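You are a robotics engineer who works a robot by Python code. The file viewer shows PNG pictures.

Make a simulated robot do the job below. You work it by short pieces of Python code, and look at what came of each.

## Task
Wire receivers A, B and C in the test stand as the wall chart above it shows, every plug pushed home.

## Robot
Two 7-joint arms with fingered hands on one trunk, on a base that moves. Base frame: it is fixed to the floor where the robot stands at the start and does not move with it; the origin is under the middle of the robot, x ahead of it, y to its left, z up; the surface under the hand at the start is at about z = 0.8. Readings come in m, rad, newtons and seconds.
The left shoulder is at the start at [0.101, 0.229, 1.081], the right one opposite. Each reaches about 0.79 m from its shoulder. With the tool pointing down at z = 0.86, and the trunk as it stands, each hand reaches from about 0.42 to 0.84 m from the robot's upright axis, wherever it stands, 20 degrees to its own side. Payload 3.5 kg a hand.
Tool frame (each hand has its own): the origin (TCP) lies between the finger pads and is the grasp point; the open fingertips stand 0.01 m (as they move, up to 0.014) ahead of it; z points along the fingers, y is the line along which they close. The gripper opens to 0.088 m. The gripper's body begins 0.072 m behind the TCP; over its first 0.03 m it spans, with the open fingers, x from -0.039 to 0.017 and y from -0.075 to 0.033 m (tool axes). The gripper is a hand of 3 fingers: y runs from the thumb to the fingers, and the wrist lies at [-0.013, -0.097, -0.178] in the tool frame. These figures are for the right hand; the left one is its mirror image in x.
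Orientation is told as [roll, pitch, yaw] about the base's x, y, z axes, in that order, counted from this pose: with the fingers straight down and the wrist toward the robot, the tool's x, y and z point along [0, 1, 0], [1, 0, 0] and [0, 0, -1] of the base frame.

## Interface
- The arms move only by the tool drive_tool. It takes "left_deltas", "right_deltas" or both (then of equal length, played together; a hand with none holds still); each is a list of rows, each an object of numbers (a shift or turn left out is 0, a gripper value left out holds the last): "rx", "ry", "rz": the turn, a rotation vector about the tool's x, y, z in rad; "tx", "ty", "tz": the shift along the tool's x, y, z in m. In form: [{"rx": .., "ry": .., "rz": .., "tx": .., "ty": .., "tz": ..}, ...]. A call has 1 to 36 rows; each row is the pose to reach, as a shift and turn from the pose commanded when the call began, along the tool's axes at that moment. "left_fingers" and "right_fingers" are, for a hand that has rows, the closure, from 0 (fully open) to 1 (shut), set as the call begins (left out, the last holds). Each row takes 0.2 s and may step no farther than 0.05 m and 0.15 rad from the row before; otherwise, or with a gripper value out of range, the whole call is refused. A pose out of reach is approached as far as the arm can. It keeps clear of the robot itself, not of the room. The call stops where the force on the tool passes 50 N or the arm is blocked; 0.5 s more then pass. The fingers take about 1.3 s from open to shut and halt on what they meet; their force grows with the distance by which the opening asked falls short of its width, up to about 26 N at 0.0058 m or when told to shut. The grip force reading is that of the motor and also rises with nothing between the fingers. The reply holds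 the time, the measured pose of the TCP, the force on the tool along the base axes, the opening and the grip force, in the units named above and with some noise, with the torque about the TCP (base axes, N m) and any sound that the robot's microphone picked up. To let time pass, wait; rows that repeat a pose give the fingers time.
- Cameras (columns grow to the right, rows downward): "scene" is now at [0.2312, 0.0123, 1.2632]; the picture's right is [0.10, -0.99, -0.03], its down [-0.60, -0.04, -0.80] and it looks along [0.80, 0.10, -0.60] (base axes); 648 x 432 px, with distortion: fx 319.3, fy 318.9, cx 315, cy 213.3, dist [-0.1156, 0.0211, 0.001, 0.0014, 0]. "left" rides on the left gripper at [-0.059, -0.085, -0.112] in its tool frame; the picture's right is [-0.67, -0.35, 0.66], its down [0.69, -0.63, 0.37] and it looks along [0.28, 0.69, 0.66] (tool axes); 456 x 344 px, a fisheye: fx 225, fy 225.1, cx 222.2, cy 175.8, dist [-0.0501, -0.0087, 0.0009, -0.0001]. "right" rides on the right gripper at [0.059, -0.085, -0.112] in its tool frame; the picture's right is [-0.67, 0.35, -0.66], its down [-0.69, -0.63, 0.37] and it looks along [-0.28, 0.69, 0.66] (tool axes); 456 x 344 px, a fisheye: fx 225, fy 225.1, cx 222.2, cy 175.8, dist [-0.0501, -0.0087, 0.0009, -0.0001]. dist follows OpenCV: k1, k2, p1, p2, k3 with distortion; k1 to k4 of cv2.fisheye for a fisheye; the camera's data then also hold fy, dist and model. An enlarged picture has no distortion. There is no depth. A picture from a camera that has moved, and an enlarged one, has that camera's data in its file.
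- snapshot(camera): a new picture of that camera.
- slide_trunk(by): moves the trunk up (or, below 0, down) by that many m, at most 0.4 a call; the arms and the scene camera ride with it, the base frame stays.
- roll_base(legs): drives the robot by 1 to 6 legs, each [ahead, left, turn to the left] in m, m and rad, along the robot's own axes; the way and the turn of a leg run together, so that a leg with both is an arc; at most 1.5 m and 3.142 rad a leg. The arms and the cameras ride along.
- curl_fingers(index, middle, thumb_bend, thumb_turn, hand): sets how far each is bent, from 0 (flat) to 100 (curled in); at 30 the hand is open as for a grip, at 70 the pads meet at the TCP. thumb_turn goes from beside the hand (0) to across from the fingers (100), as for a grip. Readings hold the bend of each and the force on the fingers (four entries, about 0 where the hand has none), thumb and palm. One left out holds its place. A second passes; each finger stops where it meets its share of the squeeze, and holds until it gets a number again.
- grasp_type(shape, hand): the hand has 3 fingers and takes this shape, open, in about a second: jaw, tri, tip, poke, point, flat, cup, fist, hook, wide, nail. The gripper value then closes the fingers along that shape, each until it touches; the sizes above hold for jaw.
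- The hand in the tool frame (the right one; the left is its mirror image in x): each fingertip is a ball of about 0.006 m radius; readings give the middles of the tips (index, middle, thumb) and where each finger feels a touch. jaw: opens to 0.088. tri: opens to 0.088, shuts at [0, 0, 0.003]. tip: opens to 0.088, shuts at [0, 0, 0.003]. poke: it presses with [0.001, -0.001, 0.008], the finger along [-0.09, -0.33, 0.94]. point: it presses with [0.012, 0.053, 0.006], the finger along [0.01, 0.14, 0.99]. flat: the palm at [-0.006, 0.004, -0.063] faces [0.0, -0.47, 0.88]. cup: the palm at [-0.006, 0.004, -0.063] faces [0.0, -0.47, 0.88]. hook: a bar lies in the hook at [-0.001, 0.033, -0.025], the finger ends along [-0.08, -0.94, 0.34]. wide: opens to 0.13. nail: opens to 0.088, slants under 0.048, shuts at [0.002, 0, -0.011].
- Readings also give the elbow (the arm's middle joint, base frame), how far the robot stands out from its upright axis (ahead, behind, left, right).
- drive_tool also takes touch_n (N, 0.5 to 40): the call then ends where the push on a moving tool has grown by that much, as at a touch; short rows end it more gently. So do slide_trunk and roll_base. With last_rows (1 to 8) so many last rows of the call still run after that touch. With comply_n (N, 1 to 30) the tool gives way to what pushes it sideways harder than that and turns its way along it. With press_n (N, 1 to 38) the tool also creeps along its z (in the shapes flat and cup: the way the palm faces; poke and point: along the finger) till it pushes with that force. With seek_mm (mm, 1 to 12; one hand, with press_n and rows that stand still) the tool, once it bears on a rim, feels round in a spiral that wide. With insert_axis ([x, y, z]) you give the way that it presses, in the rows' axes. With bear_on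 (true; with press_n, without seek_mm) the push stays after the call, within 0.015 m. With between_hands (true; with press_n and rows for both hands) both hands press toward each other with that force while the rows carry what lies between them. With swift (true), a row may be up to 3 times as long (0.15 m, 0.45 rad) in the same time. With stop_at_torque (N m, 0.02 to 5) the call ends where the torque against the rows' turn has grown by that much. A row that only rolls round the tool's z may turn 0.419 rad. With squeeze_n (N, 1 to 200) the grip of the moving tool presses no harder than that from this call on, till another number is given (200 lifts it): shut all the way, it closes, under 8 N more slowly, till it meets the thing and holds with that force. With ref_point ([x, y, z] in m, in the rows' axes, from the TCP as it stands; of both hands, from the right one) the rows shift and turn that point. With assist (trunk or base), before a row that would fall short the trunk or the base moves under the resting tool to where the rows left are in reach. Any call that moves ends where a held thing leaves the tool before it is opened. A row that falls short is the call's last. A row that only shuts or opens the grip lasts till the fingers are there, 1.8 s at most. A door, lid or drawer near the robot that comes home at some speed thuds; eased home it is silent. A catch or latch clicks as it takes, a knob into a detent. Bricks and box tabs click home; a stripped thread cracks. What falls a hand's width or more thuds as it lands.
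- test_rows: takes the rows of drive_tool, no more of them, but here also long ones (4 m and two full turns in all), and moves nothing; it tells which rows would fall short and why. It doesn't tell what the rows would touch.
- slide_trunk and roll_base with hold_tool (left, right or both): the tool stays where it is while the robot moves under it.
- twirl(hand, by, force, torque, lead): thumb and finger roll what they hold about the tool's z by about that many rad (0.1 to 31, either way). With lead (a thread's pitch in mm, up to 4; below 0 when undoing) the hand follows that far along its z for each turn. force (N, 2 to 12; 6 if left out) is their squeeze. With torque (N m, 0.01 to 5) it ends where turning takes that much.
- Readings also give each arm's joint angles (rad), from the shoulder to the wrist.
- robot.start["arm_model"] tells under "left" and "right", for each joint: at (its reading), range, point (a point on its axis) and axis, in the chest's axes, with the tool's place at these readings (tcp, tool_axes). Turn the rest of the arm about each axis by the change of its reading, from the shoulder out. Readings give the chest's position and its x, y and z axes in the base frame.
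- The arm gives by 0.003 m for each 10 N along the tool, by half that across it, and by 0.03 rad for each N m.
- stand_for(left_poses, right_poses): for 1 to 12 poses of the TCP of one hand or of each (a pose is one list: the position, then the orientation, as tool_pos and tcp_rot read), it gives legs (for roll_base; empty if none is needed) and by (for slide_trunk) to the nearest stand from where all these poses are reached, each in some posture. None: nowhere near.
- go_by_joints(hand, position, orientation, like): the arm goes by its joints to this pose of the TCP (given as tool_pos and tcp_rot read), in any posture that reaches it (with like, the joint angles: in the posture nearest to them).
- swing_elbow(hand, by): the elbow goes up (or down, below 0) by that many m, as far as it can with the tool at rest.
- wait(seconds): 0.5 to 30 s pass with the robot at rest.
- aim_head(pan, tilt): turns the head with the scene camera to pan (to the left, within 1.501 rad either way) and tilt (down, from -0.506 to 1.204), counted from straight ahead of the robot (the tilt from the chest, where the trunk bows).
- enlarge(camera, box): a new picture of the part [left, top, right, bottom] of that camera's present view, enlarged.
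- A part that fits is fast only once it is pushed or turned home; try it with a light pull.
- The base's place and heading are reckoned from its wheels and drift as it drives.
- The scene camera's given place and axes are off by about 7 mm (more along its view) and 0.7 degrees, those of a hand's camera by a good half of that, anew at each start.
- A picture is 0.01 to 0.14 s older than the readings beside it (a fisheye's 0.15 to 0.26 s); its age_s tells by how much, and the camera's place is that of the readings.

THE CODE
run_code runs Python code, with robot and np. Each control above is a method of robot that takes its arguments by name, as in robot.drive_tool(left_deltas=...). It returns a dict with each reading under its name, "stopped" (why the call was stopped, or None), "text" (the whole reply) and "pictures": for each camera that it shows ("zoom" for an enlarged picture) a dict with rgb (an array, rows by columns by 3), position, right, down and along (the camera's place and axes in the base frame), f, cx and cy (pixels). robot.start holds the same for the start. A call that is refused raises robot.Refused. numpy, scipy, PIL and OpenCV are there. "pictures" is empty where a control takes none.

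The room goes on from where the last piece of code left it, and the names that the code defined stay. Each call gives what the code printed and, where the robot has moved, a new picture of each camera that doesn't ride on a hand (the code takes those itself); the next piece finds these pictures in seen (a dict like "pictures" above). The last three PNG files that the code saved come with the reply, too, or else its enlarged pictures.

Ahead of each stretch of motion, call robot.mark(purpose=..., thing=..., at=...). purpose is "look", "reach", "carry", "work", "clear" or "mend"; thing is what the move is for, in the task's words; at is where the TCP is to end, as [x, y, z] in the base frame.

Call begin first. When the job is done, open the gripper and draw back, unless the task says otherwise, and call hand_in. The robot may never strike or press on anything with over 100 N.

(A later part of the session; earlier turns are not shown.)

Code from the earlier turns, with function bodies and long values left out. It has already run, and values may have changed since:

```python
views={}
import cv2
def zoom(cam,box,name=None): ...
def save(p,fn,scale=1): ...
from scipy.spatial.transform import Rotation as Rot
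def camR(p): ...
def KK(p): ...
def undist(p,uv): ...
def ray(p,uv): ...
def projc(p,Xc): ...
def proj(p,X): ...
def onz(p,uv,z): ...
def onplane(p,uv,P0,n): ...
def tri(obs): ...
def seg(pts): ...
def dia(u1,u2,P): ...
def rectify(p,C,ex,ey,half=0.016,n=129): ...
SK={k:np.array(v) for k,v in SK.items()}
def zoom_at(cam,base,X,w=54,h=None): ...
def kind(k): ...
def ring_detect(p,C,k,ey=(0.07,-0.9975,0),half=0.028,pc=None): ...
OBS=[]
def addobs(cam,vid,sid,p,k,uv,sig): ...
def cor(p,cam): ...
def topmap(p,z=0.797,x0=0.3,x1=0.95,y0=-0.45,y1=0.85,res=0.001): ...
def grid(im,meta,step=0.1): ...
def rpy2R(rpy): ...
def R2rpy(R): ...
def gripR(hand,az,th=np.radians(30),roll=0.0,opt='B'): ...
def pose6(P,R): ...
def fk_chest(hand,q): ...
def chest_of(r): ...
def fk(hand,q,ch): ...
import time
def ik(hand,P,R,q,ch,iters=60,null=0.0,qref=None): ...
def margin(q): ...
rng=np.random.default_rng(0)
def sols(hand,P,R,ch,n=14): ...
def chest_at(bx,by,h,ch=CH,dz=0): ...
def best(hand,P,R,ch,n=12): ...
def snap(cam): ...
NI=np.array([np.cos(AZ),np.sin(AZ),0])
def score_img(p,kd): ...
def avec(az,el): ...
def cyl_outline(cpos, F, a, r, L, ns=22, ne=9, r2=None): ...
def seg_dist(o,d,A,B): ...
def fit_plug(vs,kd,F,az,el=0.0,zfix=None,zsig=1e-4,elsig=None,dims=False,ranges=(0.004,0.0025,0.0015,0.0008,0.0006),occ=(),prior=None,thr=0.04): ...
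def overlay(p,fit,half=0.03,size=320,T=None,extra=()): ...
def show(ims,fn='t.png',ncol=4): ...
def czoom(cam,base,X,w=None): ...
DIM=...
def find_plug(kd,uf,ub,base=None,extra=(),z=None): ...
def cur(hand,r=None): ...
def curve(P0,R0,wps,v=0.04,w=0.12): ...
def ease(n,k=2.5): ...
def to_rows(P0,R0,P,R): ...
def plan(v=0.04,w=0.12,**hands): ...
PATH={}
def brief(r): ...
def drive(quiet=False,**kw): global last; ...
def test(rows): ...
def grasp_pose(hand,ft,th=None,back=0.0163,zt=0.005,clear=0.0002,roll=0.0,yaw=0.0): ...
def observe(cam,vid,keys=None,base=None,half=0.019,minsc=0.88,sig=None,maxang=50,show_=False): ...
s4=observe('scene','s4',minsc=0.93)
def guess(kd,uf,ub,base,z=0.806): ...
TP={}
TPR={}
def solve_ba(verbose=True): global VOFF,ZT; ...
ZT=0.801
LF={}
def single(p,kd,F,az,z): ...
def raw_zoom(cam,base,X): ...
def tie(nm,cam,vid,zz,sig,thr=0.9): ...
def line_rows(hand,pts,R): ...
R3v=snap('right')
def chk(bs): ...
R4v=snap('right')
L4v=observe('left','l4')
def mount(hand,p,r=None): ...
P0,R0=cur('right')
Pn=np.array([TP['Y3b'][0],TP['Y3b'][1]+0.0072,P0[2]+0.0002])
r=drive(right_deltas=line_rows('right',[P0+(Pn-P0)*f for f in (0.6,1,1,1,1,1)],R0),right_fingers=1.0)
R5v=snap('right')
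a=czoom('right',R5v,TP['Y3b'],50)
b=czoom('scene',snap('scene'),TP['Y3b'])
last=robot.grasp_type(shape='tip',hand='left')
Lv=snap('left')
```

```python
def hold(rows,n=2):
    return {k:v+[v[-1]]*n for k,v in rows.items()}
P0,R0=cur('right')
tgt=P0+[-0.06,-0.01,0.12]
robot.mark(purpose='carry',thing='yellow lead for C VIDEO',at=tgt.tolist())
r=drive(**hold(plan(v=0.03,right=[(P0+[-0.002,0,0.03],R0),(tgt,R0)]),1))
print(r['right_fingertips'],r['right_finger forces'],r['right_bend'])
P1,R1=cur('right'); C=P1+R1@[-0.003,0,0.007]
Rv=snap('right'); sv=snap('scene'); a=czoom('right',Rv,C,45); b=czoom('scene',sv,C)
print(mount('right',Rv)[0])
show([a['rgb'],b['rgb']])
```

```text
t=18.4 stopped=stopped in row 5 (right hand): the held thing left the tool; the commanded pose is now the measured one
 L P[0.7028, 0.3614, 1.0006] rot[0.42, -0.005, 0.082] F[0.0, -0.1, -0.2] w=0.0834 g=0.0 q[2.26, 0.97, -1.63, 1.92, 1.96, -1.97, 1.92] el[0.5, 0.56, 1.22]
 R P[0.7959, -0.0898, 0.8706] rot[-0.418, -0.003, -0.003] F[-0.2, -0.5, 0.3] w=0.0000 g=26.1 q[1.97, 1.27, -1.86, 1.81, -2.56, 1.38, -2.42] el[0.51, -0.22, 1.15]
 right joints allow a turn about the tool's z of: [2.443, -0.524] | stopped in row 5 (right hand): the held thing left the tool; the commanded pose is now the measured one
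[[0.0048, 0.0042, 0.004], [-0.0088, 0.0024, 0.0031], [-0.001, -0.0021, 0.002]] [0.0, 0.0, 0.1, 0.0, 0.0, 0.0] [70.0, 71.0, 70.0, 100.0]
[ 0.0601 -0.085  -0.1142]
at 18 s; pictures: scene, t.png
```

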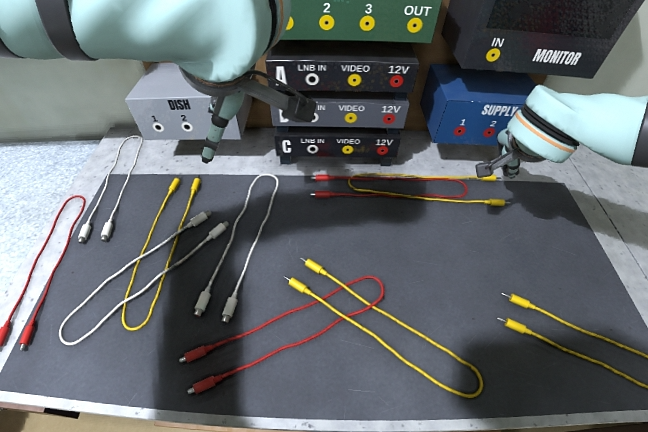

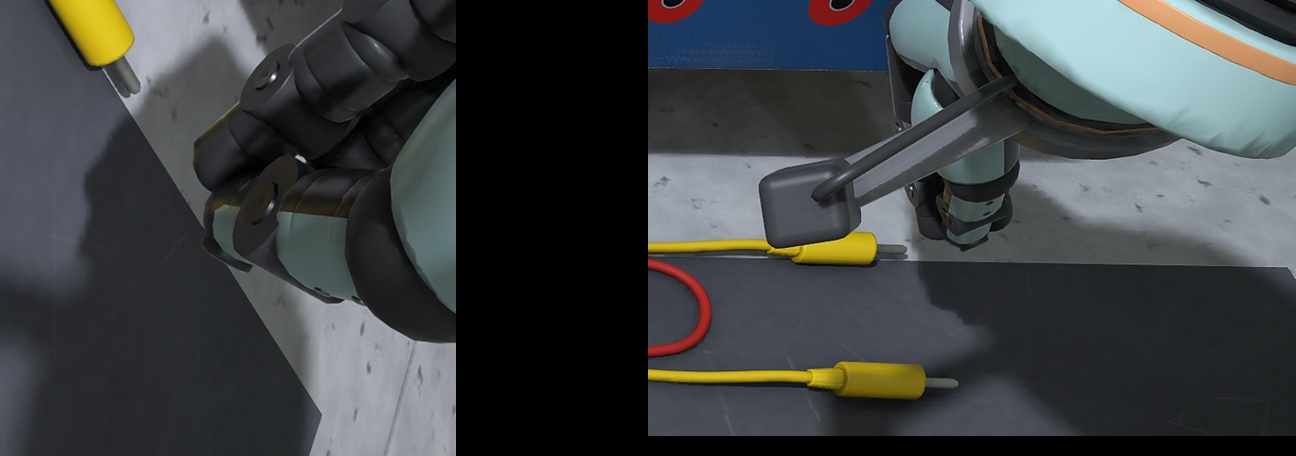

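```python
DIM['Y'].update(r=0.006,L=0.024,Lp=0.012)
def forget(*nms):
    for n in nms: TPR.pop(n,None) if False else None
sv=snap('scene')
def find_plug(kd,uf,ub,base=None,z=None,more=()):
    base=base or snap('scene'); z=z or ZT+DIM[kd]['r']
    F,az=guess(kd,uf,ub,base,z)
    p=czoom('scene',base,F)
    ft=fit_plug([p],kd,F,az,zfix=z,elsig=0.003,ranges=(0.006,0.004,0.003,0.002,0.0012,0.0007))
    print(kd,'F',ft['F'],'az',round(np.degrees(ft['az']),1),ft['n'],round(ft['inl'],2))
    ft['im']=overlay(p,ft,half=0.045); ft['view']=p
    return ft
Y3b=find_plug('Y',(505,203),(491,202),sv)
TH=np.radians(38)
def pinch_pose(hand,ft,th=None,back=0.013,h=0.007,roll=0.0,yaw=0.0):
    R=gripR(hand,ft['az']+yaw,th or TH,roll); a=avec(ft['az'],0)
    C=ft['F']-a*back; C[2]=ZT+h
    return C-R@np.array([0,0,0.003]),R
Pg,Rg=pinch_pose('right',Y3b); print(Pg)
robot.mark(purpose='mend',thing='yellow lead for C VIDEO, first plug',at=Pg.tolist())
last=robot.grasp_type(shape='tip',hand='right'); print(last['right_fingertips'],last['right_bend'])
rows=hold(plan(v=0.025,right=[(Pg+[0,0.003,0.018],Rg)]),2)
r=drive(**rows,right_fingers=0.70)
print(r['right_fingertips'],r['right_bend'])
Rv=snap('right'); print(mount('right',Rv)[0])
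p=czoom('right',Rv,Y3b['F']-0.012*Y3b['a'],45)
ft=fit_plug([p],'Y',Y3b['F'],Y3b['az'],zfix=ZT+0.006,elsig=0.003,ranges=(0.004,0.003,0.002,0.001,0.0006)); print(ft['F'],np.degrees(ft['az']),ft['inl'])
P0,R0=cur('right'); tips=[P0+R0@np.array(t) for t in last['right_fingertips']]
show([Y3b['im'],overlay(p,ft,half=0.04,size=480,extra=tips)])
```

```text
Y F [ 0.7823 -0.1046  0.806 ] az -89.5 [56] 0.91
[ 0.7822 -0.0898  0.8094]
[[0.0009, 0.0466, 0.0031], [-0.0069, -0.0059, -0.0374], [-0.0008, -0.0461, 0.0033]] [33.0, 92.0, 32.0, 98.0]
t=21.1 stopped=None
 L P[0.7015, 0.362, 1.0008] rot[0.42, -0.003, 0.083] F[1.2, 0.2, -0.3] w=0.0834 g=0.1 q[2.26, 0.97, -1.63, 1.92, 1.96, -1.97, 1.92] el[0.5, 0.56, 1.22]
 R P[0.7809, -0.0856, 0.8272] rot[-0.664, -0.002, 0.004] F[0.1, 0.1, 0.0] w=0.0240 g=0.0 q[1.96, 1.09, -2.01, 1.83, -2.78, 1.57, -2.36] el[0.54, -0.18, 1.14]
 left_mean force: [0.11, 0.17, -0.02] | right_mean force: [0.09, 0.17, -0.12] | right joints allow a turn about the tool's z of: [2.443, -0.698]
[[0.0002, 0.0191, 0.0036], [-0.0074, -0.003, -0.0401], [0.0006, -0.0206, 0.0028]] [57.0, 93.0, 59.0, 100.0]
[ 0.0579 -0.0858 -0.1133]
[ 0.7857 -0.1089  0.8061] -88.52832949620722 0.5454545454545454
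at 21 s; pictures: scene, t.png
```

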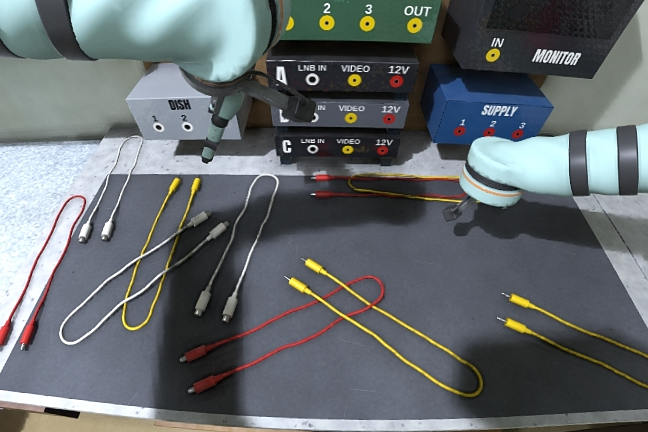

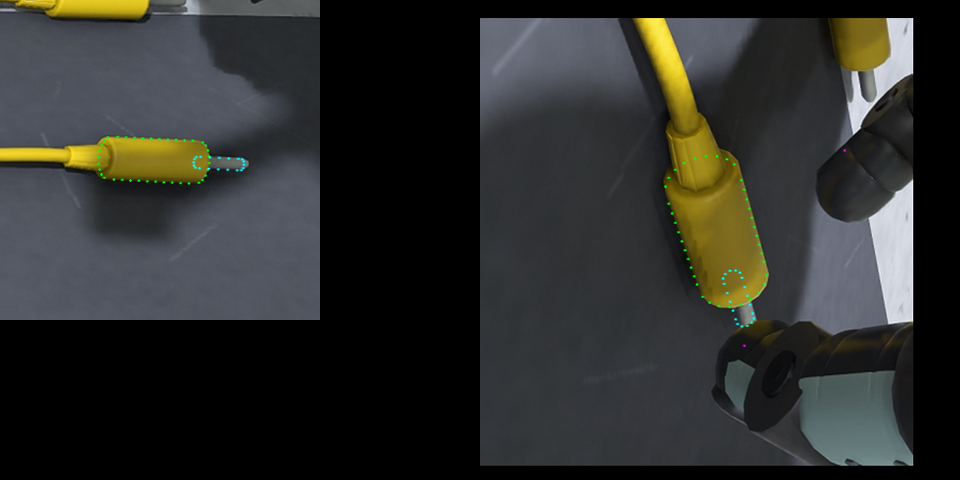

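```python
def mark_tips(p,pc,tips,col,im,k,off):
    for t in tips:
        u=(proj(pc,t)[0]-off)*k; rr=0.006/np.linalg.norm(t-pc['position'])*pc['f']*k
        cv2.circle(im,tuple(int(v*8) for v in u),int(rr*8),col,1,cv2.LINE_AA,3)
zz=zoom_at('right',Rv,P0,42,42); im=cv2.resize(zz['rgb'],None,fx=1.5,fy=1.5,interpolation=cv2.INTER_CUBIC); im=np.clip(im*1.6,0,255).astype(np.uint8)
mark_tips(zz,zz,tips,(255,0,0),im,1.5,0); mark_tips(zz,cor(zz,'right'),tips,(0,255,0),im,1.5,0)
sv=snap('scene'); PL_,RL_=cur('left'); tl=[PL_+RL_@np.array(t) for t in last['left_fingertips']]
z2=zoom_at('scene',cor(sv,'scene'),tl[2],54); im2=cv2.resize(z2['rgb'],None,fx=1,fy=1); mark_tips(z2,cor(z2,'scene'),tl,(0,255,0),im2,1,0)
show([im,im2])
ft2=fit_plug([p],'Y',Y3b['F'],Y3b['az'],elsig=0.003,ranges=(0.004,0.003,0.002,0.001,0.0006,0.0006)); print(ft2['F'],np.degrees(ft2['az']),ft2['inl'])
for h in ('left','right'):
    pf,Rf,_,_=fk(h,last[h+'_joint angles'],chest_of(last)); print(h,pf-cur(h)[0],Rot.from_matrix(Rf@cur(h)[1].T).as_rotvec())
print(mount('left',snap('left'))[0])
```

```text
[ 0.7822 -0.1033  0.8091] -88.59189446310694 1.0
left [-0.0031 -0.0012  0.0038] [ 0.0009 -0.0042 -0.0021]
right [-0.0028  0.0002  0.0038] [ 0.0016 -0.0043  0.0003]
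[-0.0591 -0.0863 -0.1144]
at 21 s; pictures: t.png
```

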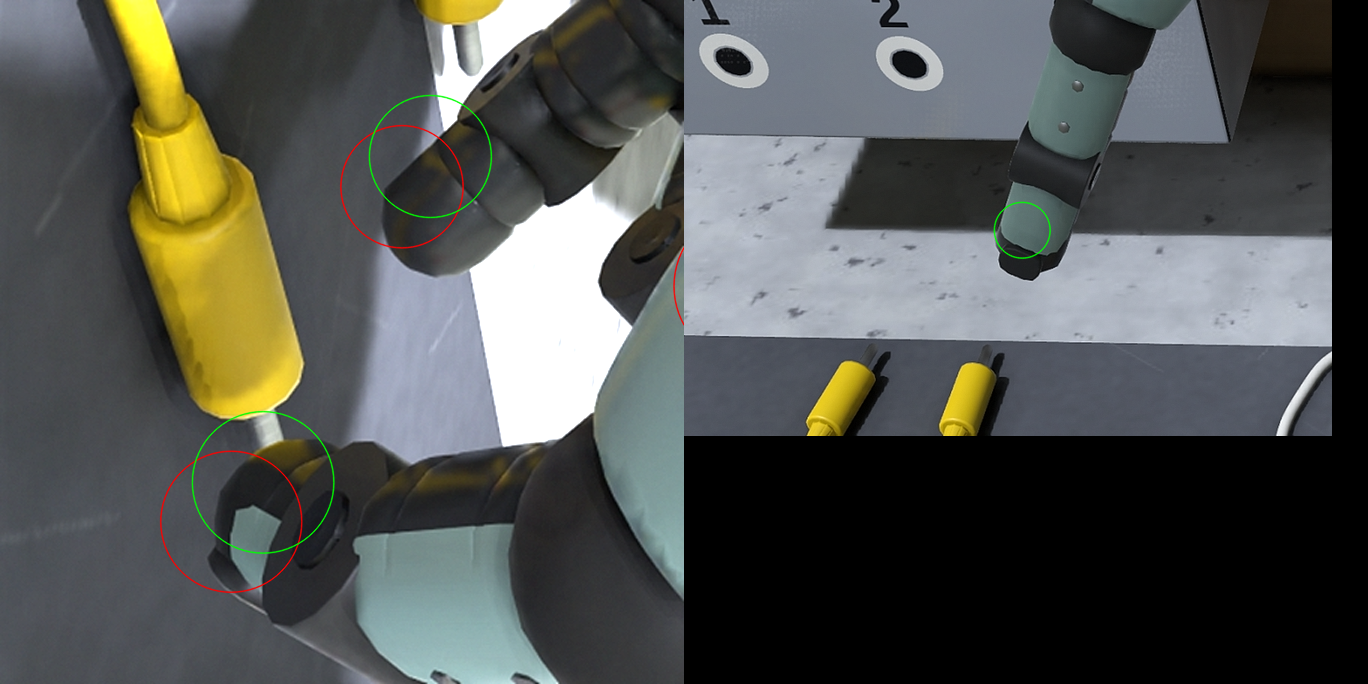

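```python
def descend(hand,Pg,Rg,over=0.005,touch=2.0,quiet=False):
    P0,R0=cur(hand); top=Pg+[0,0,0.003]
    n=max(1,int(np.ceil(np.linalg.norm(top-P0)/0.005)))
    fn,_=curve(P0,R0,[(np.r_[Pg[:2],(P0[2]+top[2])/2],Rg),(top,Rg)]); P,R=fn(np.linspace(0,1,n+1)[1:])
    zs=np.arange(0.002,-over-1e-4,-0.001)
    P=list(P)+[Pg+[0,0,z] for z in zs]; R=list(R)+[Rg]*len(zs)
    return drive(quiet=quiet,**{hand+'_deltas':line_rows(hand,P,R)},touch_n=touch)
robot.mark(purpose='mend',thing='yellow lead for C VIDEO, first plug',at=Pg.tolist())
r=descend('right',Pg+[0.0005,0.001,0],Rg)
print(r['right_fingertips'],r['right_finger forces'])
Rv=snap('right'); print(mount('right',Rv)[0])
p=czoom('right',Rv,Y3b['F']-0.012*Y3b['a'],45)
ft=fit_plug([p],'Y',ft2['F'],ft2['az'],elsig=0.003,ranges=(0.004,0.003,0.002,0.001,0.0006,0.0006)); print(ft['F'],np.degrees(ft['az']),ft['inl'],ft['n'])
show([overlay(p,ft,half=0.04,size=480)])
```

```text
t=23.7 stopped=stopped in row 11 (right hand): the force on the tool changed by as much as was asked; the commanded pose now lies on the row's line, as far along as the tool got
 L P[0.7015, 0.3619, 1.0008] rot[0.42, -0.003, 0.083] F[0.4, 1.0, 0.2] w=0.0834 g=0.1 q[2.26, 0.97, -1.63, 1.92, 1.96, -1.97, 1.92] el[0.5, 0.56, 1.22]
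 R P[0.7831, -0.0884, 0.8094] rot[-0.665, -0.001, 0.011] F[0.0, -0.5, 0.8] w=0.0242 g=0.0 q[1.92, 1.08, -2.02, 1.8, -2.8, 1.54, -2.34] el[0.54, -0.18, 1.13]
 right_touch: [-, -, [0.0039, -0.023, 0.0105]] | right joints allow a turn about the tool's z of: [2.269, -0.698] | stopped in row 11 (right hand): the force on the tool changed by as much as was asked; the commanded pose now lies on the row's line, as far along as the tool got
[[0.0002, 0.0191, 0.0036], [-0.0074, -0.003, -0.0401], [0.0006, -0.0206, 0.0028]] [0.0, 0.1, 0.0, 0.0, 0.4, 0.0]
[ 0.0581 -0.0851 -0.1128]
[ 0.7818 -0.1027  0.8082] -88.55081651735394 0.9629629629629629 [54]
at 24 s; pictures: scene, t.png
```

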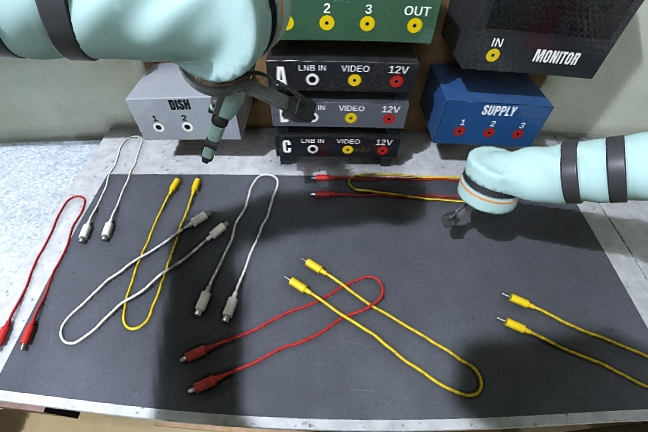

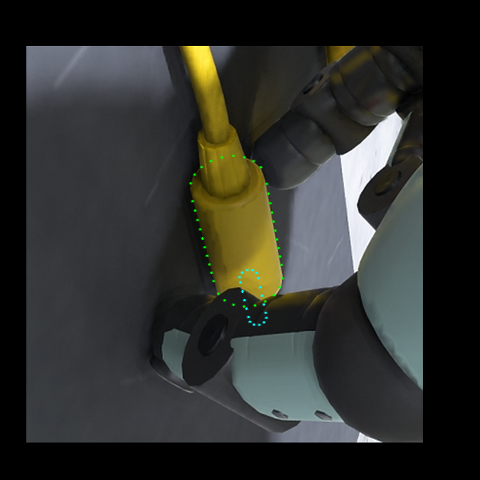

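```python
P0,R0=cur('right')
robot.mark(purpose='mend',thing='yellow lead for C VIDEO, first plug',at=(P0+[0,0,-0.001]).tolist())
r=drive(right_deltas=line_rows('right',[P0+[-0.0005,0,-0.0012]]*7,R0),right_fingers=1.0,squeeze_n=10)
print(r['right_fingertips'],r['right_finger forces'],r['right_bend'])
Rv=snap('right'); p=czoom('right',Rv,Y3b['F']-0.012*Y3b['a'],45)
show([np.clip(p['rgb']*1.4,0,255)])
```

```text
t=25.6 stopped=None
 L P[0.7022, 0.3625, 1.0] rot[0.42, -0.003, 0.083] F[-0.1, 0.0, 0.1] w=0.0834 g=0.1 q[2.26, 0.96, -1.63, 1.92, 1.95, -1.96, 1.92] el[0.5, 0.56, 1.21]
 R P[0.7852, -0.0853, 0.8131] rot[-0.663, -0.01, 0.014] F[0.0, 4.6, 9.8] w=0.0017 g=10.3 q[1.92, 1.08, -2.02, 1.8, -2.8, 1.54, -2.33] el[0.54, -0.18, 1.13]
 left_mean force: [0.01, -0.15, 0.13] | right_mean force: [3.08, -1.48, 9.73] | right_touch: [[0.0051, 0.0043, 0.0057], -, [-0.006, -0.0059, 0.0004]] | right joints allow a turn about the tool's z of: [2.269, -0.698]
[[0.0047, 0.0037, 0.003], [-0.0075, -0.0024, -0.047], [-0.0082, -0.0073, 0.0017]] [24.9, 0.0, 0.0, 0.0, 14.7, 0.1] [70.0, 99.0, 68.0, 100.0]
at 26 s; pictures: scene, t.png
```

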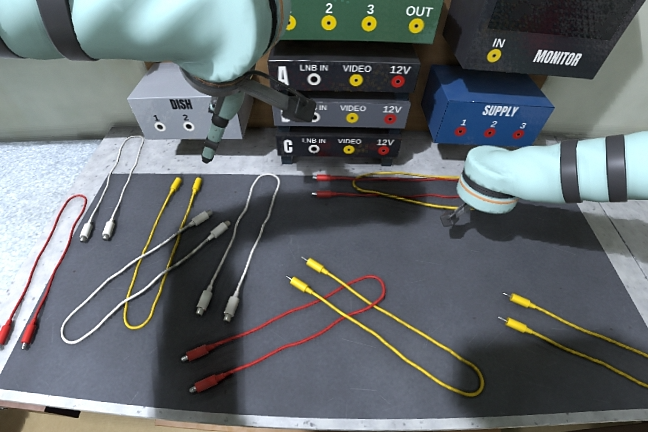

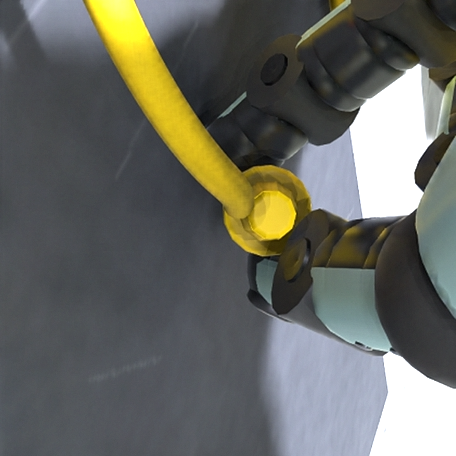

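```python
P0,R0=cur('right')
robot.mark(purpose='mend',thing='yellow lead for C VIDEO, first plug',at=(P0+[0,0,0.025]).tolist())
r=drive(right_deltas=line_rows('right',[P0+[0,0,z] for z in (0.002,0.004,0.006,0.009,0.015,0.023,0.028,0.03,0.03)],R0),right_fingers=1.0,squeeze_n=6)
print(r['right_fingertips'],r['right_finger forces'],r['right_bend'])
P1,R1=cur('right')
Rv=snap('right'); p=czoom('right',Rv,P1,45); b=czoom('scene',snap('scene'),P1)
show([np.clip(p['rgb']*1.4,0,255),b['rgb']])
```

```text
t=28.4 stopped=None
 L P[0.7019, 0.3608, 0.9999] rot[0.42, -0.004, 0.083] F[0.4, -0.8, 0.5] w=0.0834 g=0.0 q[2.26, 0.97, -1.63, 1.92, 1.96, -1.97, 1.92] el[0.5, 0.56, 1.22]
 R P[0.7822, -0.0913, 0.838] rot[-0.664, -0.003, 0.013] F[-1.0, -0.1, 0.7] w=0.0000 g=3.0 q[1.98, 1.12, -2.02, 1.84, -2.76, 1.56, -2.39] el[0.53, -0.18, 1.14]
 right_touch: [[0.0004, 0.0037, 0.0054], -, [-0.0017, -0.0074, 0.0033]] | right joints allow a turn about the tool's z of: [2.618, -0.524]
[[0.0002, 0.008, 0.004], [-0.0067, -0.0031, -0.0462], [-0.0033, -0.0114, 0.0033]] [5.2, 0.0, 0.1, 0.0, 5.0, 0.0] [65.0, 98.0, 69.0, 100.0]
at 28 s; pictures: scene, t.png
```

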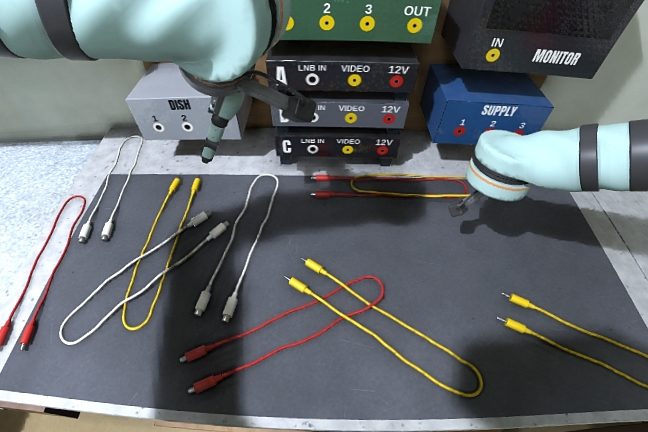

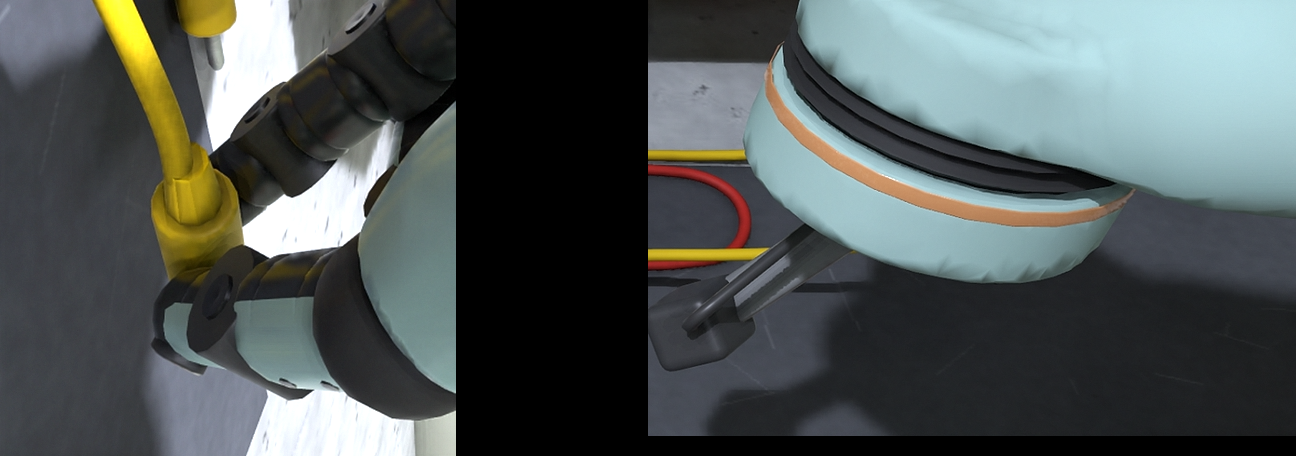

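```python
P0,R0=cur('right')
top=np.array([0.64,-0.22,1.30])
Rtop=gripR('right',np.radians(-45),np.radians(60))
rows=plan(v=0.035,right=[(P0+[-0.04,-0.01,0.12],gripR('right',np.radians(-82),np.radians(42))),(top,Rtop)])
test(rows)
robot.mark(purpose='carry',thing='yellow lead for C VIDEO',at=top.tolist())
r=drive(**rows)
print(r['right_fingertips'],r['right_finger forces'])
Rv=snap('right'); save(Rv,'t.png',1.5)
```

```text
{'right_deltas': 17} right hand would fall short: row 9, 10, 11, 12, 13, 14, 15, 16, 17 (row 9: joint 1, 7 at its end (1 is at the shoulder); short by 0.011 m and 0.017 rad; another posture of the arm reaches the last pose; with assist the robot looks for a place from which the rows are in reach)
right fingertips at the last pose, as now bent (base frame): [[0.65, -0.214, 1.298], [0.614, -0.194, 1.33], [0.637, -0.229, 1.302]]
t=30.7 stopped=None
 L P[0.7021, 0.3608, 0.9995] rot[0.421, -0.002, 0.083] F[-0.2, 0.3, -0.6] w=0.0834 g=0.1 q[2.26, 0.96, -1.63, 1.92, 1.95, -1.96, 1.92] el[0.5, 0.56, 1.22]
 R P[0.7068, -0.1272, 1.0814] rot[-0.823, 0.0, 0.318] F[0.1, -0.7, -1.1] w=0.0000 g=3.4 q[2.96, 1.52, -2.44, 2.17, -2.46, 1.53, -3.01] el[0.38, -0.25, 1.26]
 right_touch: [[0.0005, 0.0039, 0.0049], -, [-0.0039, -0.007, 0.0037]] | right hand out of reach, approached as far as the arm can: row 9 (row 9: joint 1, 7 at its end (1 is at the shoulder); short by 0.012 m and 0.017 rad) | right joints allow a turn about the tool's z of: [6.283, 0.0]
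[[0.0007, 0.0066, 0.0045], [-0.0064, -0.0021, -0.0488], [-0.0058, -0.0107, 0.0028]] [6.4, 0.0, 0.1, 0.1, 6.0, 0.0]
at 31 s; pictures: scene, t.png
```

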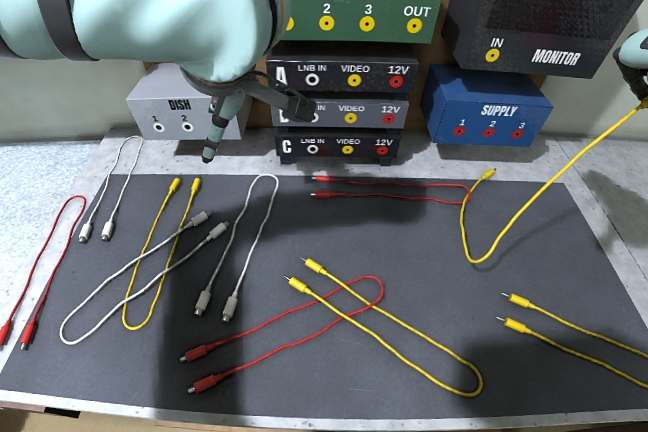

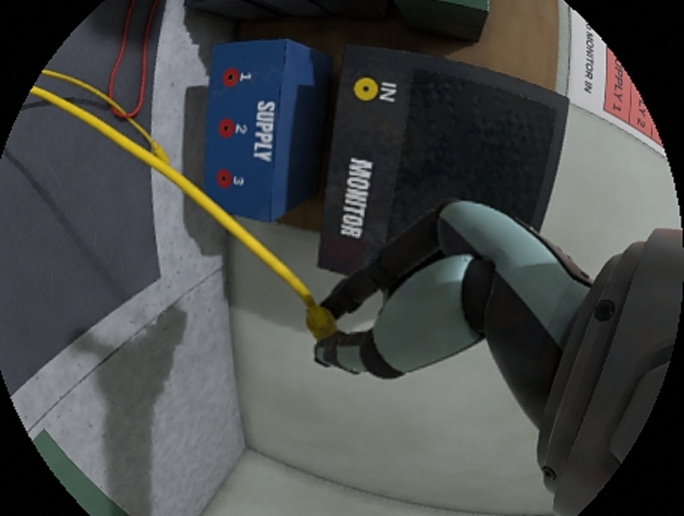

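```python
P0,R0=cur('right')
for top,az,th in [([0.52,-0.36,1.20],-120,40),([0.52,-0.40,1.12],-125,40),([0.48,-0.42,1.05],-130,40),([0.55,-0.33,1.27],-115,35)]:
    rows=plan(v=0.035,right=[(np.array(top),gripR('right',np.radians(az),np.radians(th)))])
    print(top,np.linalg.norm(np.array(top)-[0.85,-0.09,0.806])); test(rows)
a=zoom('scene',[420,150,540,280],'zz')
p=views['zR2']; S4=cor(s4,'scene')
cab=np.array([onz(S4,u,0.802) for u in [(528,303),(560,318),(600,333),(640,350)]]); 
cab=np.array([onz(S4,u,0.802) for u in [(320,269),(345,285),(380,312),(420,337),(460,360),(480,375),(483,388),(472,395),(455,389),(420,368),(385,343),(340,314),(305,289)]]); print('lead length',np.linalg.norm(np.diff(cab,axis=0),axis=1).sum())
```

```text
[0.52, -0.36, 1.2] 0.5805480169632826
{'right_deltas': 11} right hand would fall short: row 1, 2, 3, 4, 5, 6, 7, 8, 9, 10, 11 (row 1: joint 1, 7 at its end (1 is at the shoulder); short by 0.012 m and 0.017 rad; another posture of the arm reaches the last pose; with assist the robot looks for a place from which the rows are in reach)
right fingertips at the last pose, as now bent (base frame): [[0.524, -0.364, 1.198], [0.528, -0.336, 1.243], [0.506, -0.357, 1.203]]
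[0.52, -0.4, 1.12] 0.5509954627762375
{'right_deltas': 12} right hand would fall short: row 1, 2, 3, 4, 5, 6, 7, 8, 9, 10, 11, 12 (row 1: joint 1, 7 at its end (1 is at the shoulder); short by 0.008 m and 0.017 rad; another posture of the arm reaches the last pose; with assist the robot looks for a place from which the rows are in reach)
right fingertips at the last pose, as now bent (base frame): [[0.524, -0.405, 1.119], [0.531, -0.377, 1.163], [0.507, -0.396, 1.123]]
[0.48, -0.42, 1.05] 0.55257216723248
{'right_deltas': 13} right hand would fall short: row 1, 2, 3, 4, 5, 6, 7, 8, 9, 10, 11, 12, 13 (row 1: joint 1, 7 at its end (1 is at the shoulder); short by 0.008 m and 0.017 rad; another posture of the arm reaches the last pose; with assist the robot looks for a place from which the rows are in reach)
right fingertips at the last pose, as now bent (base frame): [[0.484, -0.426, 1.049], [0.493, -0.399, 1.093], [0.467, -0.415, 1.053]]
[0.55, -0.33, 1.27] 0.6024084992760311
{'right_deltas': 11} right hand would fall short: row 1, 2, 3, 4, 5, 6, 7, 8, 9, 10, 11 (row 1: joint 1, 7 at its end (1 is at the shoulder); short by 0.013 m and 0.017 rad; another posture of the arm reaches the last pose; with assist the robot looks for a place from which the rows are in reach)
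right fingertips at the last pose, as now bent (base frame): [[0.554, -0.333, 1.268], [0.555, -0.308, 1.315], [0.536, -0.328, 1.273]]
lead length 0.5550109066870094
at 33 s; pictures: scene, 263_zoom.png
```

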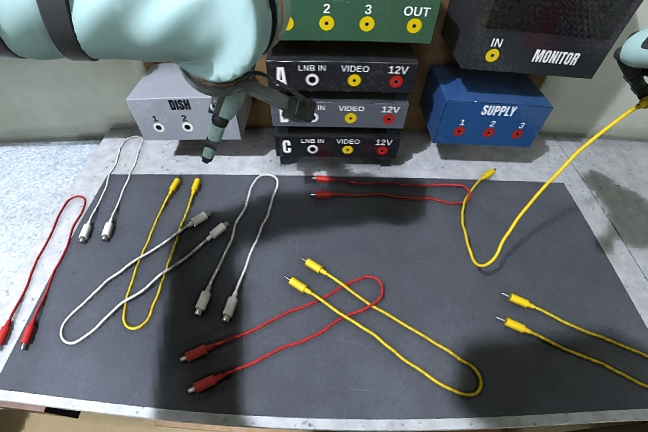

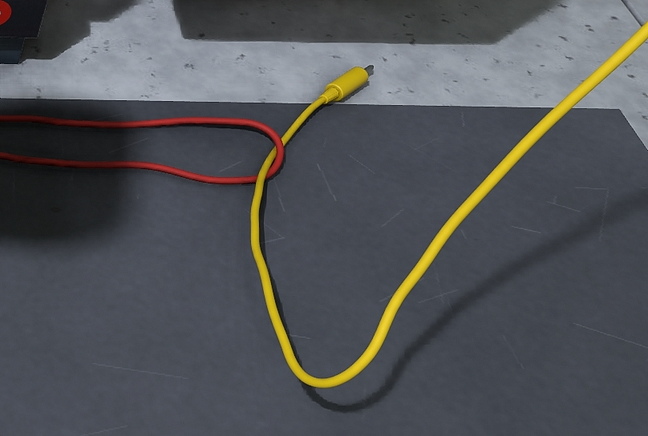

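```python
import re,json
def cmd_pose(hand):
    def tip(row):
        t=robot.test_rows(**{hand+'_deltas':[row]})['text']
        m=re.search(hand+r' fingertips at the last pose[^\[]*(\[\[.*\]\])',t); return np.array(json.loads(m.group(1))).mean(0)
    t0=tip(dict(tx=0.0)); ex=tip(dict(tx=3.0))-t0; ey=tip(dict(ty=3.0))-t0
    R=np.c_[ex,ey,np.cross(ex,ey)/3]/3; u,s,vt=np.linalg.svd(R); R=u@vt
    return t0-R@np.array(last[hand+'_fingertips']).mean(0),R
t=time.time(); Pc,Rc=cmd_pose('right'); print(time.time()-t,Pc,R2rpy(Rc),cur('right')[0],cmd_pose('left')[0],cur('left')[0])
def plan(v=0.04,w=0.12,start=None,**hands):
    st={h:cmd_pose(h) for h in hands}
    cs={h:curve(*((start or {}).get(h) or st[h]),wps,v,w) for h,wps in hands.items()}
    need=max(c[1] for c in cs.values()); n=1
    while ease(n)[1]<need: n+=1
    f=ease(n)[0]; out={}; PATH.clear()
    for h,(fn,_) in cs.items():
        P,R=fn(f); out[h+'_deltas']=to_rows(*st[h],P,R); PATH[h]=(P,R)
    return out
def test(rows,quiet=False):
    t=robot.test_rows(**rows)['text']; ok=t.startswith('every row is in reach')
    if not(quiet and ok): print({k:len(v) for k,v in rows.items()},t.split('\n')[0][:330])
    return ok
P0,R0=cur('right')
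for top,az,th in [([0.52,-0.36,1.20],-125,40),([0.52,-0.40,1.15],-130,40),([0.48,-0.44,1.08],-135,40),([0.55,-0.33,1.27],-120,35)]:
    rows=plan(v=0.035,start={'right':(P0,R0)},right=[(P0+[0,-0.03,0.0],gripR('right',np.radians(-88),np.radians(45))),(np.array(top),gripR('right',np.radians(az),np.radians(th)))])
    print(top,np.linalg.norm(np.array(top)-[0.85,-0.09,0.806])); test(rows)
```

```text
Traceback (most recent call last):
  File "code39", line 10, in <module>
    t=time.time(); Pc,Rc=cmd_pose('right'); print(time.time()-t,Pc,R2rpy(Rc),cur('right')[0],cmd_pose('left')[0],cur('left')[0])
                         ~~~~~~~~^^^^^^^^^
  File "code39", line 7, in cmd_pose
    t0=tip(dict(tx=0.0)); ex=tip(dict(tx=3.0))-t0; ey=tip(dict(ty=3.0))-t0
                             ~~~^^^^^^^^^^^^^^
  File "code39", line 5, in tip
    t=robot.test_rows(**{hand+'_deltas':[row]})['text']
      ~~~~~~~~~~~~~~~^^^^^^^^^^^^^^^^^^^^^^^^^^
Refused: 3.0 is not a number from -1.5 to 1.5
at 33 s; pictures: scene
```

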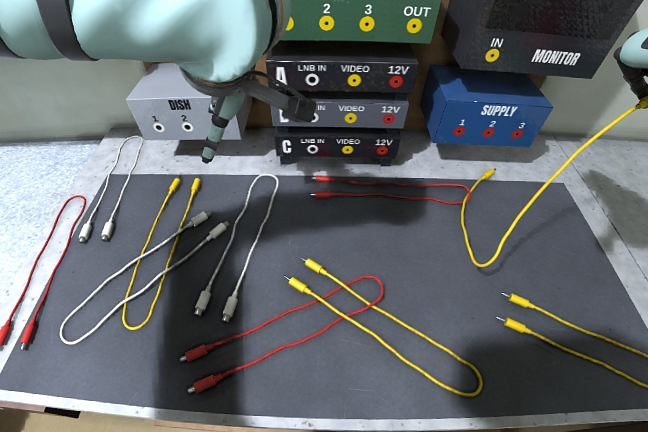

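```python
def cmd_pose(hand):
    def tip(row):
        t=robot.test_rows(**{hand+'_deltas':[row]})['text']
        m=re.search(hand+r' fingertips at the last pose[^\[]*(\[\[.*\]\])',t); return np.array(json.loads(m.group(1))).mean(0)
    t0=tip(dict(tx=0.0)); ex=(tip(dict(tx=1.5))-t0)/1.5; ey=(tip(dict(ty=1.5))-t0)/1.5
    R=np.c_[ex,ey,np.cross(ex,ey)]; u,s,vt=np.linalg.svd(R); R=u@vt
    return t0-R@np.array(last[hand+'_fingertips']).mean(0),R
t=time.time(); Pc,Rc=cmd_pose('right'); print(time.time()-t,Pc,R2rpy(Rc),cur('right')[0],cmd_pose('left')[0],cur('left')[0])
_CC={}
def cmd(hand):
    key=(hand,last['time'])
    if key not in _CC: _CC[key]=cmd_pose(hand)
    return _CC[key]
def plan(v=0.04,w=0.12,start=None,**hands):
    st={h:cmd(h) for h in hands}
    cs={h:curve(*((start or {}).get(h) or st[h]),wps,v,w) for h,wps in hands.items()}
    need=max(c[1] for c in cs.values()); n=1
    while ease(n)[1]<need: n+=1
    f=ease(n)[0]; out={}; PATH.clear()
    for h,(fn,_) in cs.items():
        P,R=fn(f); out[h+'_deltas']=to_rows(*st[h],P,R); PATH[h]=(P,R)
    return out
def test(rows,quiet=False):
    t=robot.test_rows(**rows)['text']; ok=t.startswith('every row is in reach')
    if not(quiet and ok): print({k:len(v) for k,v in rows.items()},t.split('\n')[0][:330])
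    return ok
P0,R0=cur('right')
for top,az,th in [([0.52,-0.36,1.20],-125,40),([0.52,-0.40,1.15],-130,40),([0.48,-0.44,1.08],-135,40),([0.55,-0.33,1.27],-120,35)]:
    rows=plan(v=0.035,start={'right':(P0,R0)},right=[(P0+[0,-0.03,0.0],gripR('right',np.radians(-88),np.radians(45))),(np.array(top),gripR('right',np.radians(az),np.radians(th)))])
    print(top,np.linalg.norm(np.array(top)-[0.85,-0.09,0.806])); test(rows)
```

```text
1.4553825855255127 [ 0.7044 -0.1255  1.0828] [-0.8268 -0.0009  0.3243] [ 0.7068 -0.1272  1.0814] [0.701  0.361  1.0012] [0.7021 0.3608 0.9995]
[0.52, -0.36, 1.2] 0.5805480169632826
{'right_deltas': 14} right hand would fall short: row 6, 7, 8, 9, 10, 11, 12, 13, 14 (row 6: joint 1, 7 at its end (1 is at the shoulder); short by 0.013 m and 0.035 rad; another posture of the arm reaches the last pose; with assist the robot looks for a place from which the rows are in reach)
[0.52, -0.4, 1.15] 0.5686264151444249
{'right_deltas': 14} right hand would fall short: row 6, 7, 8, 9, 10, 11, 12, 13, 14 (row 6: joint 1, 7 at its end (1 is at the shoulder); short by 0.005 m and 0.017 rad; another posture of the arm reaches the last pose; with assist the robot looks for a place from which the rows are in reach)
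[0.48, -0.44, 1.08] 0.5783390009328438
{'right_deltas': 16} right hand would fall short: row 7, 8, 9, 10, 11, 12, 13, 14, 15, 16 (row 7: joint 1, 3, 7 at its end (1 is at the shoulder); short by 0.009 m and 0.017 rad; another posture of the arm reaches the last pose; with assist the robot looks for a place from which the rows are in reach)
[0.55, -0.33, 1.27] 0.6024084992760311
{'right_deltas': 14} right hand would fall short: row 6, 7, 8, 9, 10, 11, 12, 13, 14 (row 6: joint 1, 7 at its end (1 is at the shoulder); short by 0.024 m and 0.07 rad; another posture of the arm reaches the last pose; with assist the robot looks for a place from which the rows are in reach)
at 33 s; pictures: scene
```

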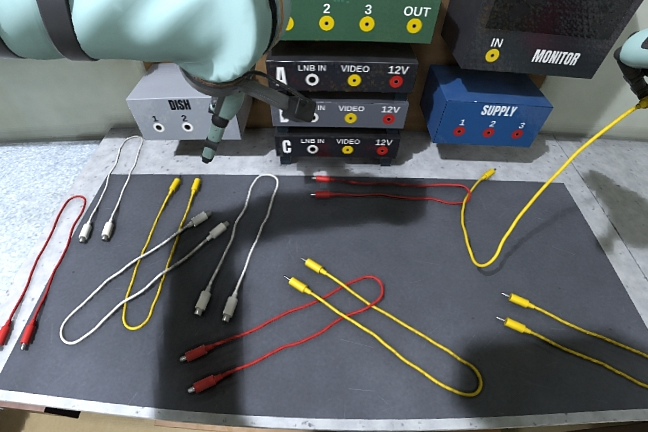

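```python
ch=chest_of(last); q0=np.array(last['right_joint angles']); P0,R0=cur('right')
cands=[]
for i in range(30000):
    q=np.array([rng.uniform(1.5,2.7),rng.uniform(0.8,2.2),rng.uniform(-2.2,-1.0),rng.uniform(0.6,2.0),rng.uniform(-2.6,-1.5),rng.uniform(0.8,2.2),rng.uniform(-2.7,-1.8)])
    p,R,Jp,_=fk('right',q,ch); d=np.linalg.norm(p-[0.85,-0.09,0.806])
    if 0.635<d<0.66 and 0.48<p[0]<0.66 and p[1]>-0.42:
        cands.append((Rot.from_matrix(R@R0.T).magnitude(),q,p,R))
cands.sort(key=lambda c:c[0])
for c in cands[:6]: print(round(c[0],2),np.round(c[1],2),c[2],R2rpy(c[3]))
def jpath(hand,q0,q1,ch,n=4):
    off=cur(hand)[0]-fk(hand,q0,ch)[0]
    return [(lambda f:(f[0]+off,f[1]))(fk(hand,q0+(q1-q0)*s,ch)) for s in np.linspace(0,1,n+1)[1:]]
for c in cands[:4]:
    w=jpath('right',q0,c[1],ch); print([np.round(p,2).tolist() for p,_ in w]); test(plan(v=0.035,right=w))
```

```text
0.93 [ 2.65  0.98 -1.09  1.82 -1.93  2.02 -2.47] [0.5089 0.2156 1.2527] [ 0.0996 -0.0932  0.3367]
1.01 [ 2.64  0.95 -1.19  1.65 -2.3   1.73 -2.55] [0.6329 0.2257 1.3384] [ 0.0109 -0.5804  0.3324]
1.08 [ 2.52  0.92 -1.03  1.7  -1.67  1.93 -2.58] [0.4954 0.2363 1.2387] [0.2424 0.1597 0.5563]
1.15 [ 2.69  0.86 -1.44  1.75 -1.58  1.08 -2.51] [0.5599 0.3336 1.2195] [ 0.0995 -0.2849  0.8373]
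1.16 [ 2.67  1.14 -1.32  1.98 -2.1   1.12 -2.53] [0.5942 0.248  1.3045] [-0.3895 -0.6983  1.0231]
1.17 [ 2.43  0.94 -1.1   1.91 -2.3   1.26 -2.69] [0.61   0.2952 1.2779] [-0.4799 -0.6424  1.1466]
[[0.7, -0.04, 1.15], [0.67, 0.06, 1.19], [0.6, 0.15, 1.22], [0.51, 0.22, 1.25]]
{'right_deltas': 15} every row is in reach
[[0.73, -0.05, 1.17], [0.72, 0.05, 1.24], [0.69, 0.14, 1.29], [0.64, 0.23, 1.34]]
{'right_deltas': 15} every row is in reach
[[0.71, -0.04, 1.14], [0.67, 0.07, 1.17], [0.6, 0.17, 1.2], [0.5, 0.24, 1.24]]
{'right_deltas': 16} every row is in reach
[[0.72, -0.03, 1.13], [0.71, 0.1, 1.17], [0.65, 0.22, 1.19], [0.56, 0.33, 1.22]]
{'right_deltas': 17} right hand would fall short: row 13, 14, 15, 16, 17 (row 13: the arm would meet the other arm; short by 0.007 m and 0.017 rad; the last pose is in reach with the trunk moved by -0.05 m; with assist the robot looks for a place from which the rows are in reach)
at 33 s; pictures: scene
```

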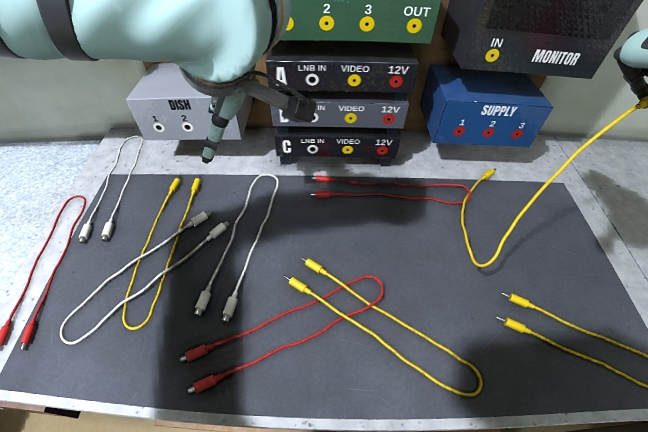

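```python
ok=None
for top,rpy in [([0.55,0.08,1.35],[-0.25,-0.3,0.25]),([0.55,0.12,1.33],[-0.15,-0.3,0.25]),([0.55,0.17,1.31],[-0.05,-0.25,0.3]),([0.53,0.2,1.28],[0.05,-0.15,0.3])]:
    rows=plan(v=0.035,right=[(np.array([0.70,-0.05,1.17]),rpy2R([-0.55,-0.15,0.2])),(np.array(top),rpy2R(rpy))])
    print(top,np.linalg.norm(np.array(top)-[0.85,-0.09,0.806]))
    if test(rows): ok=top; break
if ok:
    robot.mark(purpose='carry',thing='yellow lead for C VIDEO',at=ok)
    r=drive(**rows,right_fingers=1.0,squeeze_n=4.5)
    print(r['right_fingertips'],r['right_finger forces'])
```

```text
[0.55, 0.08, 1.35] 0.6440776350720463
{'right_deltas': 13} right hand would fall short: row 11, 12, 13 (row 11: joint 1, 7 at its end (1 is at the shoulder); short by 0.025 m and 0.017 rad; another posture of the arm reaches the last pose; with assist the robot looks for a place from which the rows are in reach)
[0.55, 0.12, 1.33] 0.6392777174280361
{'right_deltas': 14} every row is in reach
t=35.7 stopped=None
 L P[0.7017, 0.3611, 0.9998] rot[0.42, -0.004, 0.081] F[-0.2, 0.0, -0.7] w=0.0834 g=0.0 q[2.26, 0.96, -1.63, 1.92, 1.95, -1.96, 1.92] el[0.5, 0.56, 1.22]
 R P[0.5511, 0.1227, 1.3312] rot[-0.152, -0.297, 0.249] F[-0.8, -0.6, -0.5] w=0.0000 g=2.7 q[2.91, 1.13, -1.34, 1.7, -2.13, 2.17, -2.92] el[0.4, -0.15, 1.34]
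 right_touch: [[0.0015, 0.0042, 0.0052], -, [-0.0016, -0.0069, 0.0042]] | right joints allow a turn about the tool's z of: [0.524, -0.175]
[[0.0008, 0.0065, 0.0049], [-0.0075, -0.0032, -0.0458], [-0.0027, -0.0116, 0.0033]] [5.0, 0.0, 0.0, 0.0, 5.0, 0.0]
at 36 s; pictures: scene
```

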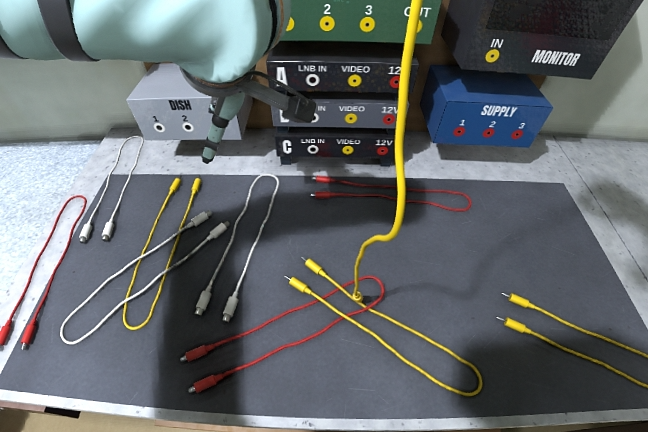

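```python
time.sleep(1.5)
a=zoom('scene',[300,215,430,320],'zz'); Rv=snap('right'); Lv=snap('left')
show([a['rgb'],Rv['rgb'],Lv['rgb']],ncol=3)
Rp=gripR('right',np.radians(-100),np.radians(35))
for w1 in ([0.69,0.10,1.34],[0.67,0.10,1.33]):
  rows=plan(v=0.03,right=[(np.array(w1),rpy2R([-0.2,-0.55,0.15])),(np.array([0.69,0.02,1.20]),rpy2R([-0.4,-0.3,0.0])),(np.array([0.70,-0.14,0.98]),rpy2R([-0.55,-0.05,-0.12])),(np.array([0.70,-0.24,0.835]),Rp)])
  test(rows)
```

```text
{'right_deltas': 27} every row is in reach
{'right_deltas': 27} every row is in reach
at 37 s; pictures: scene, t.png
```

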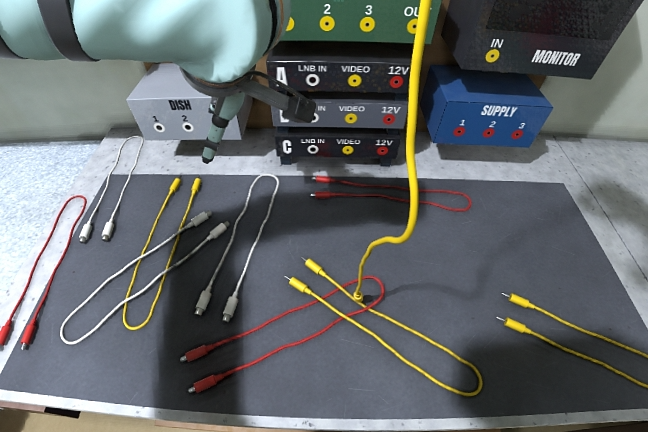

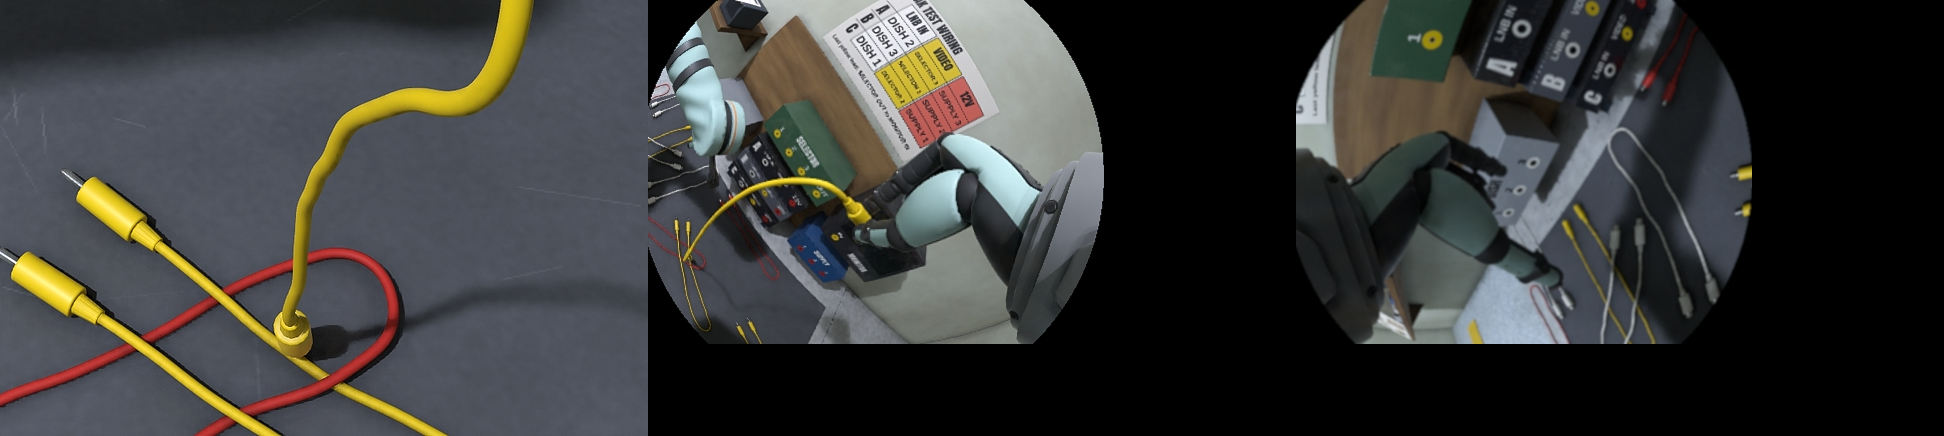

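```python
end=np.array([0.70,-0.24,0.822])
rows=plan(v=0.03,right=[(np.array([0.59,0.12,1.36]),rpy2R([-0.12,-0.45,0.2])),(np.array([0.665,0.10,1.355]),rpy2R([-0.2,-0.58,0.15])),(np.array([0.675,0.03,1.21]),rpy2R([-0.4,-0.3,0.0])),(np.array([0.69,-0.13,0.98]),rpy2R([-0.55,-0.05,-0.12])),(end,Rp)])
if test(rows):
    robot.mark(purpose='carry',thing='yellow lead for C VIDEO',at=end.tolist())
    r=drive(**rows)
    print(r['right_fingertips'],r['right_finger forces'])
    P1,R1=cur('right'); Rv=snap('right'); show([Rv['rgb'],czoom('right',Rv,P1,45)['rgb']])
```

```text
{'right_deltas': 28} every row is in reach
t=43.0 stopped=None
 L P[0.7015, 0.3609, 1.0011] rot[0.421, -0.002, 0.083] F[-0.8, -0.2, -0.7] w=0.0834 g=0.0 q[2.25, 0.96, -1.64, 1.92, 1.95, -1.96, 1.92] el[0.5, 0.56, 1.22]
 R P[0.7014, -0.2397, 0.822] rot[-0.608, -0.001, -0.169] F[-0.4, 0.1, -0.3] w=0.0010 g=3.0 q[1.91, 1.57, -2.1, 2.03, -2.87, 1.44, -2.32] el[0.43, -0.28, 1.14]
 right_touch: [[0.0009, 0.0041, 0.0052], -, [-0.0013, -0.0074, 0.0037]] | right joints allow a turn about the tool's z of: [0.0, -0.524]
[[0.0005, 0.0072, 0.0043], [-0.0064, -0.0028, -0.0445], [-0.004, -0.011, 0.0021]] [4.1, 0.0, 0.0, 0.0, 4.2, 0.1]
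at 43 s; pictures: scene, t.png
```

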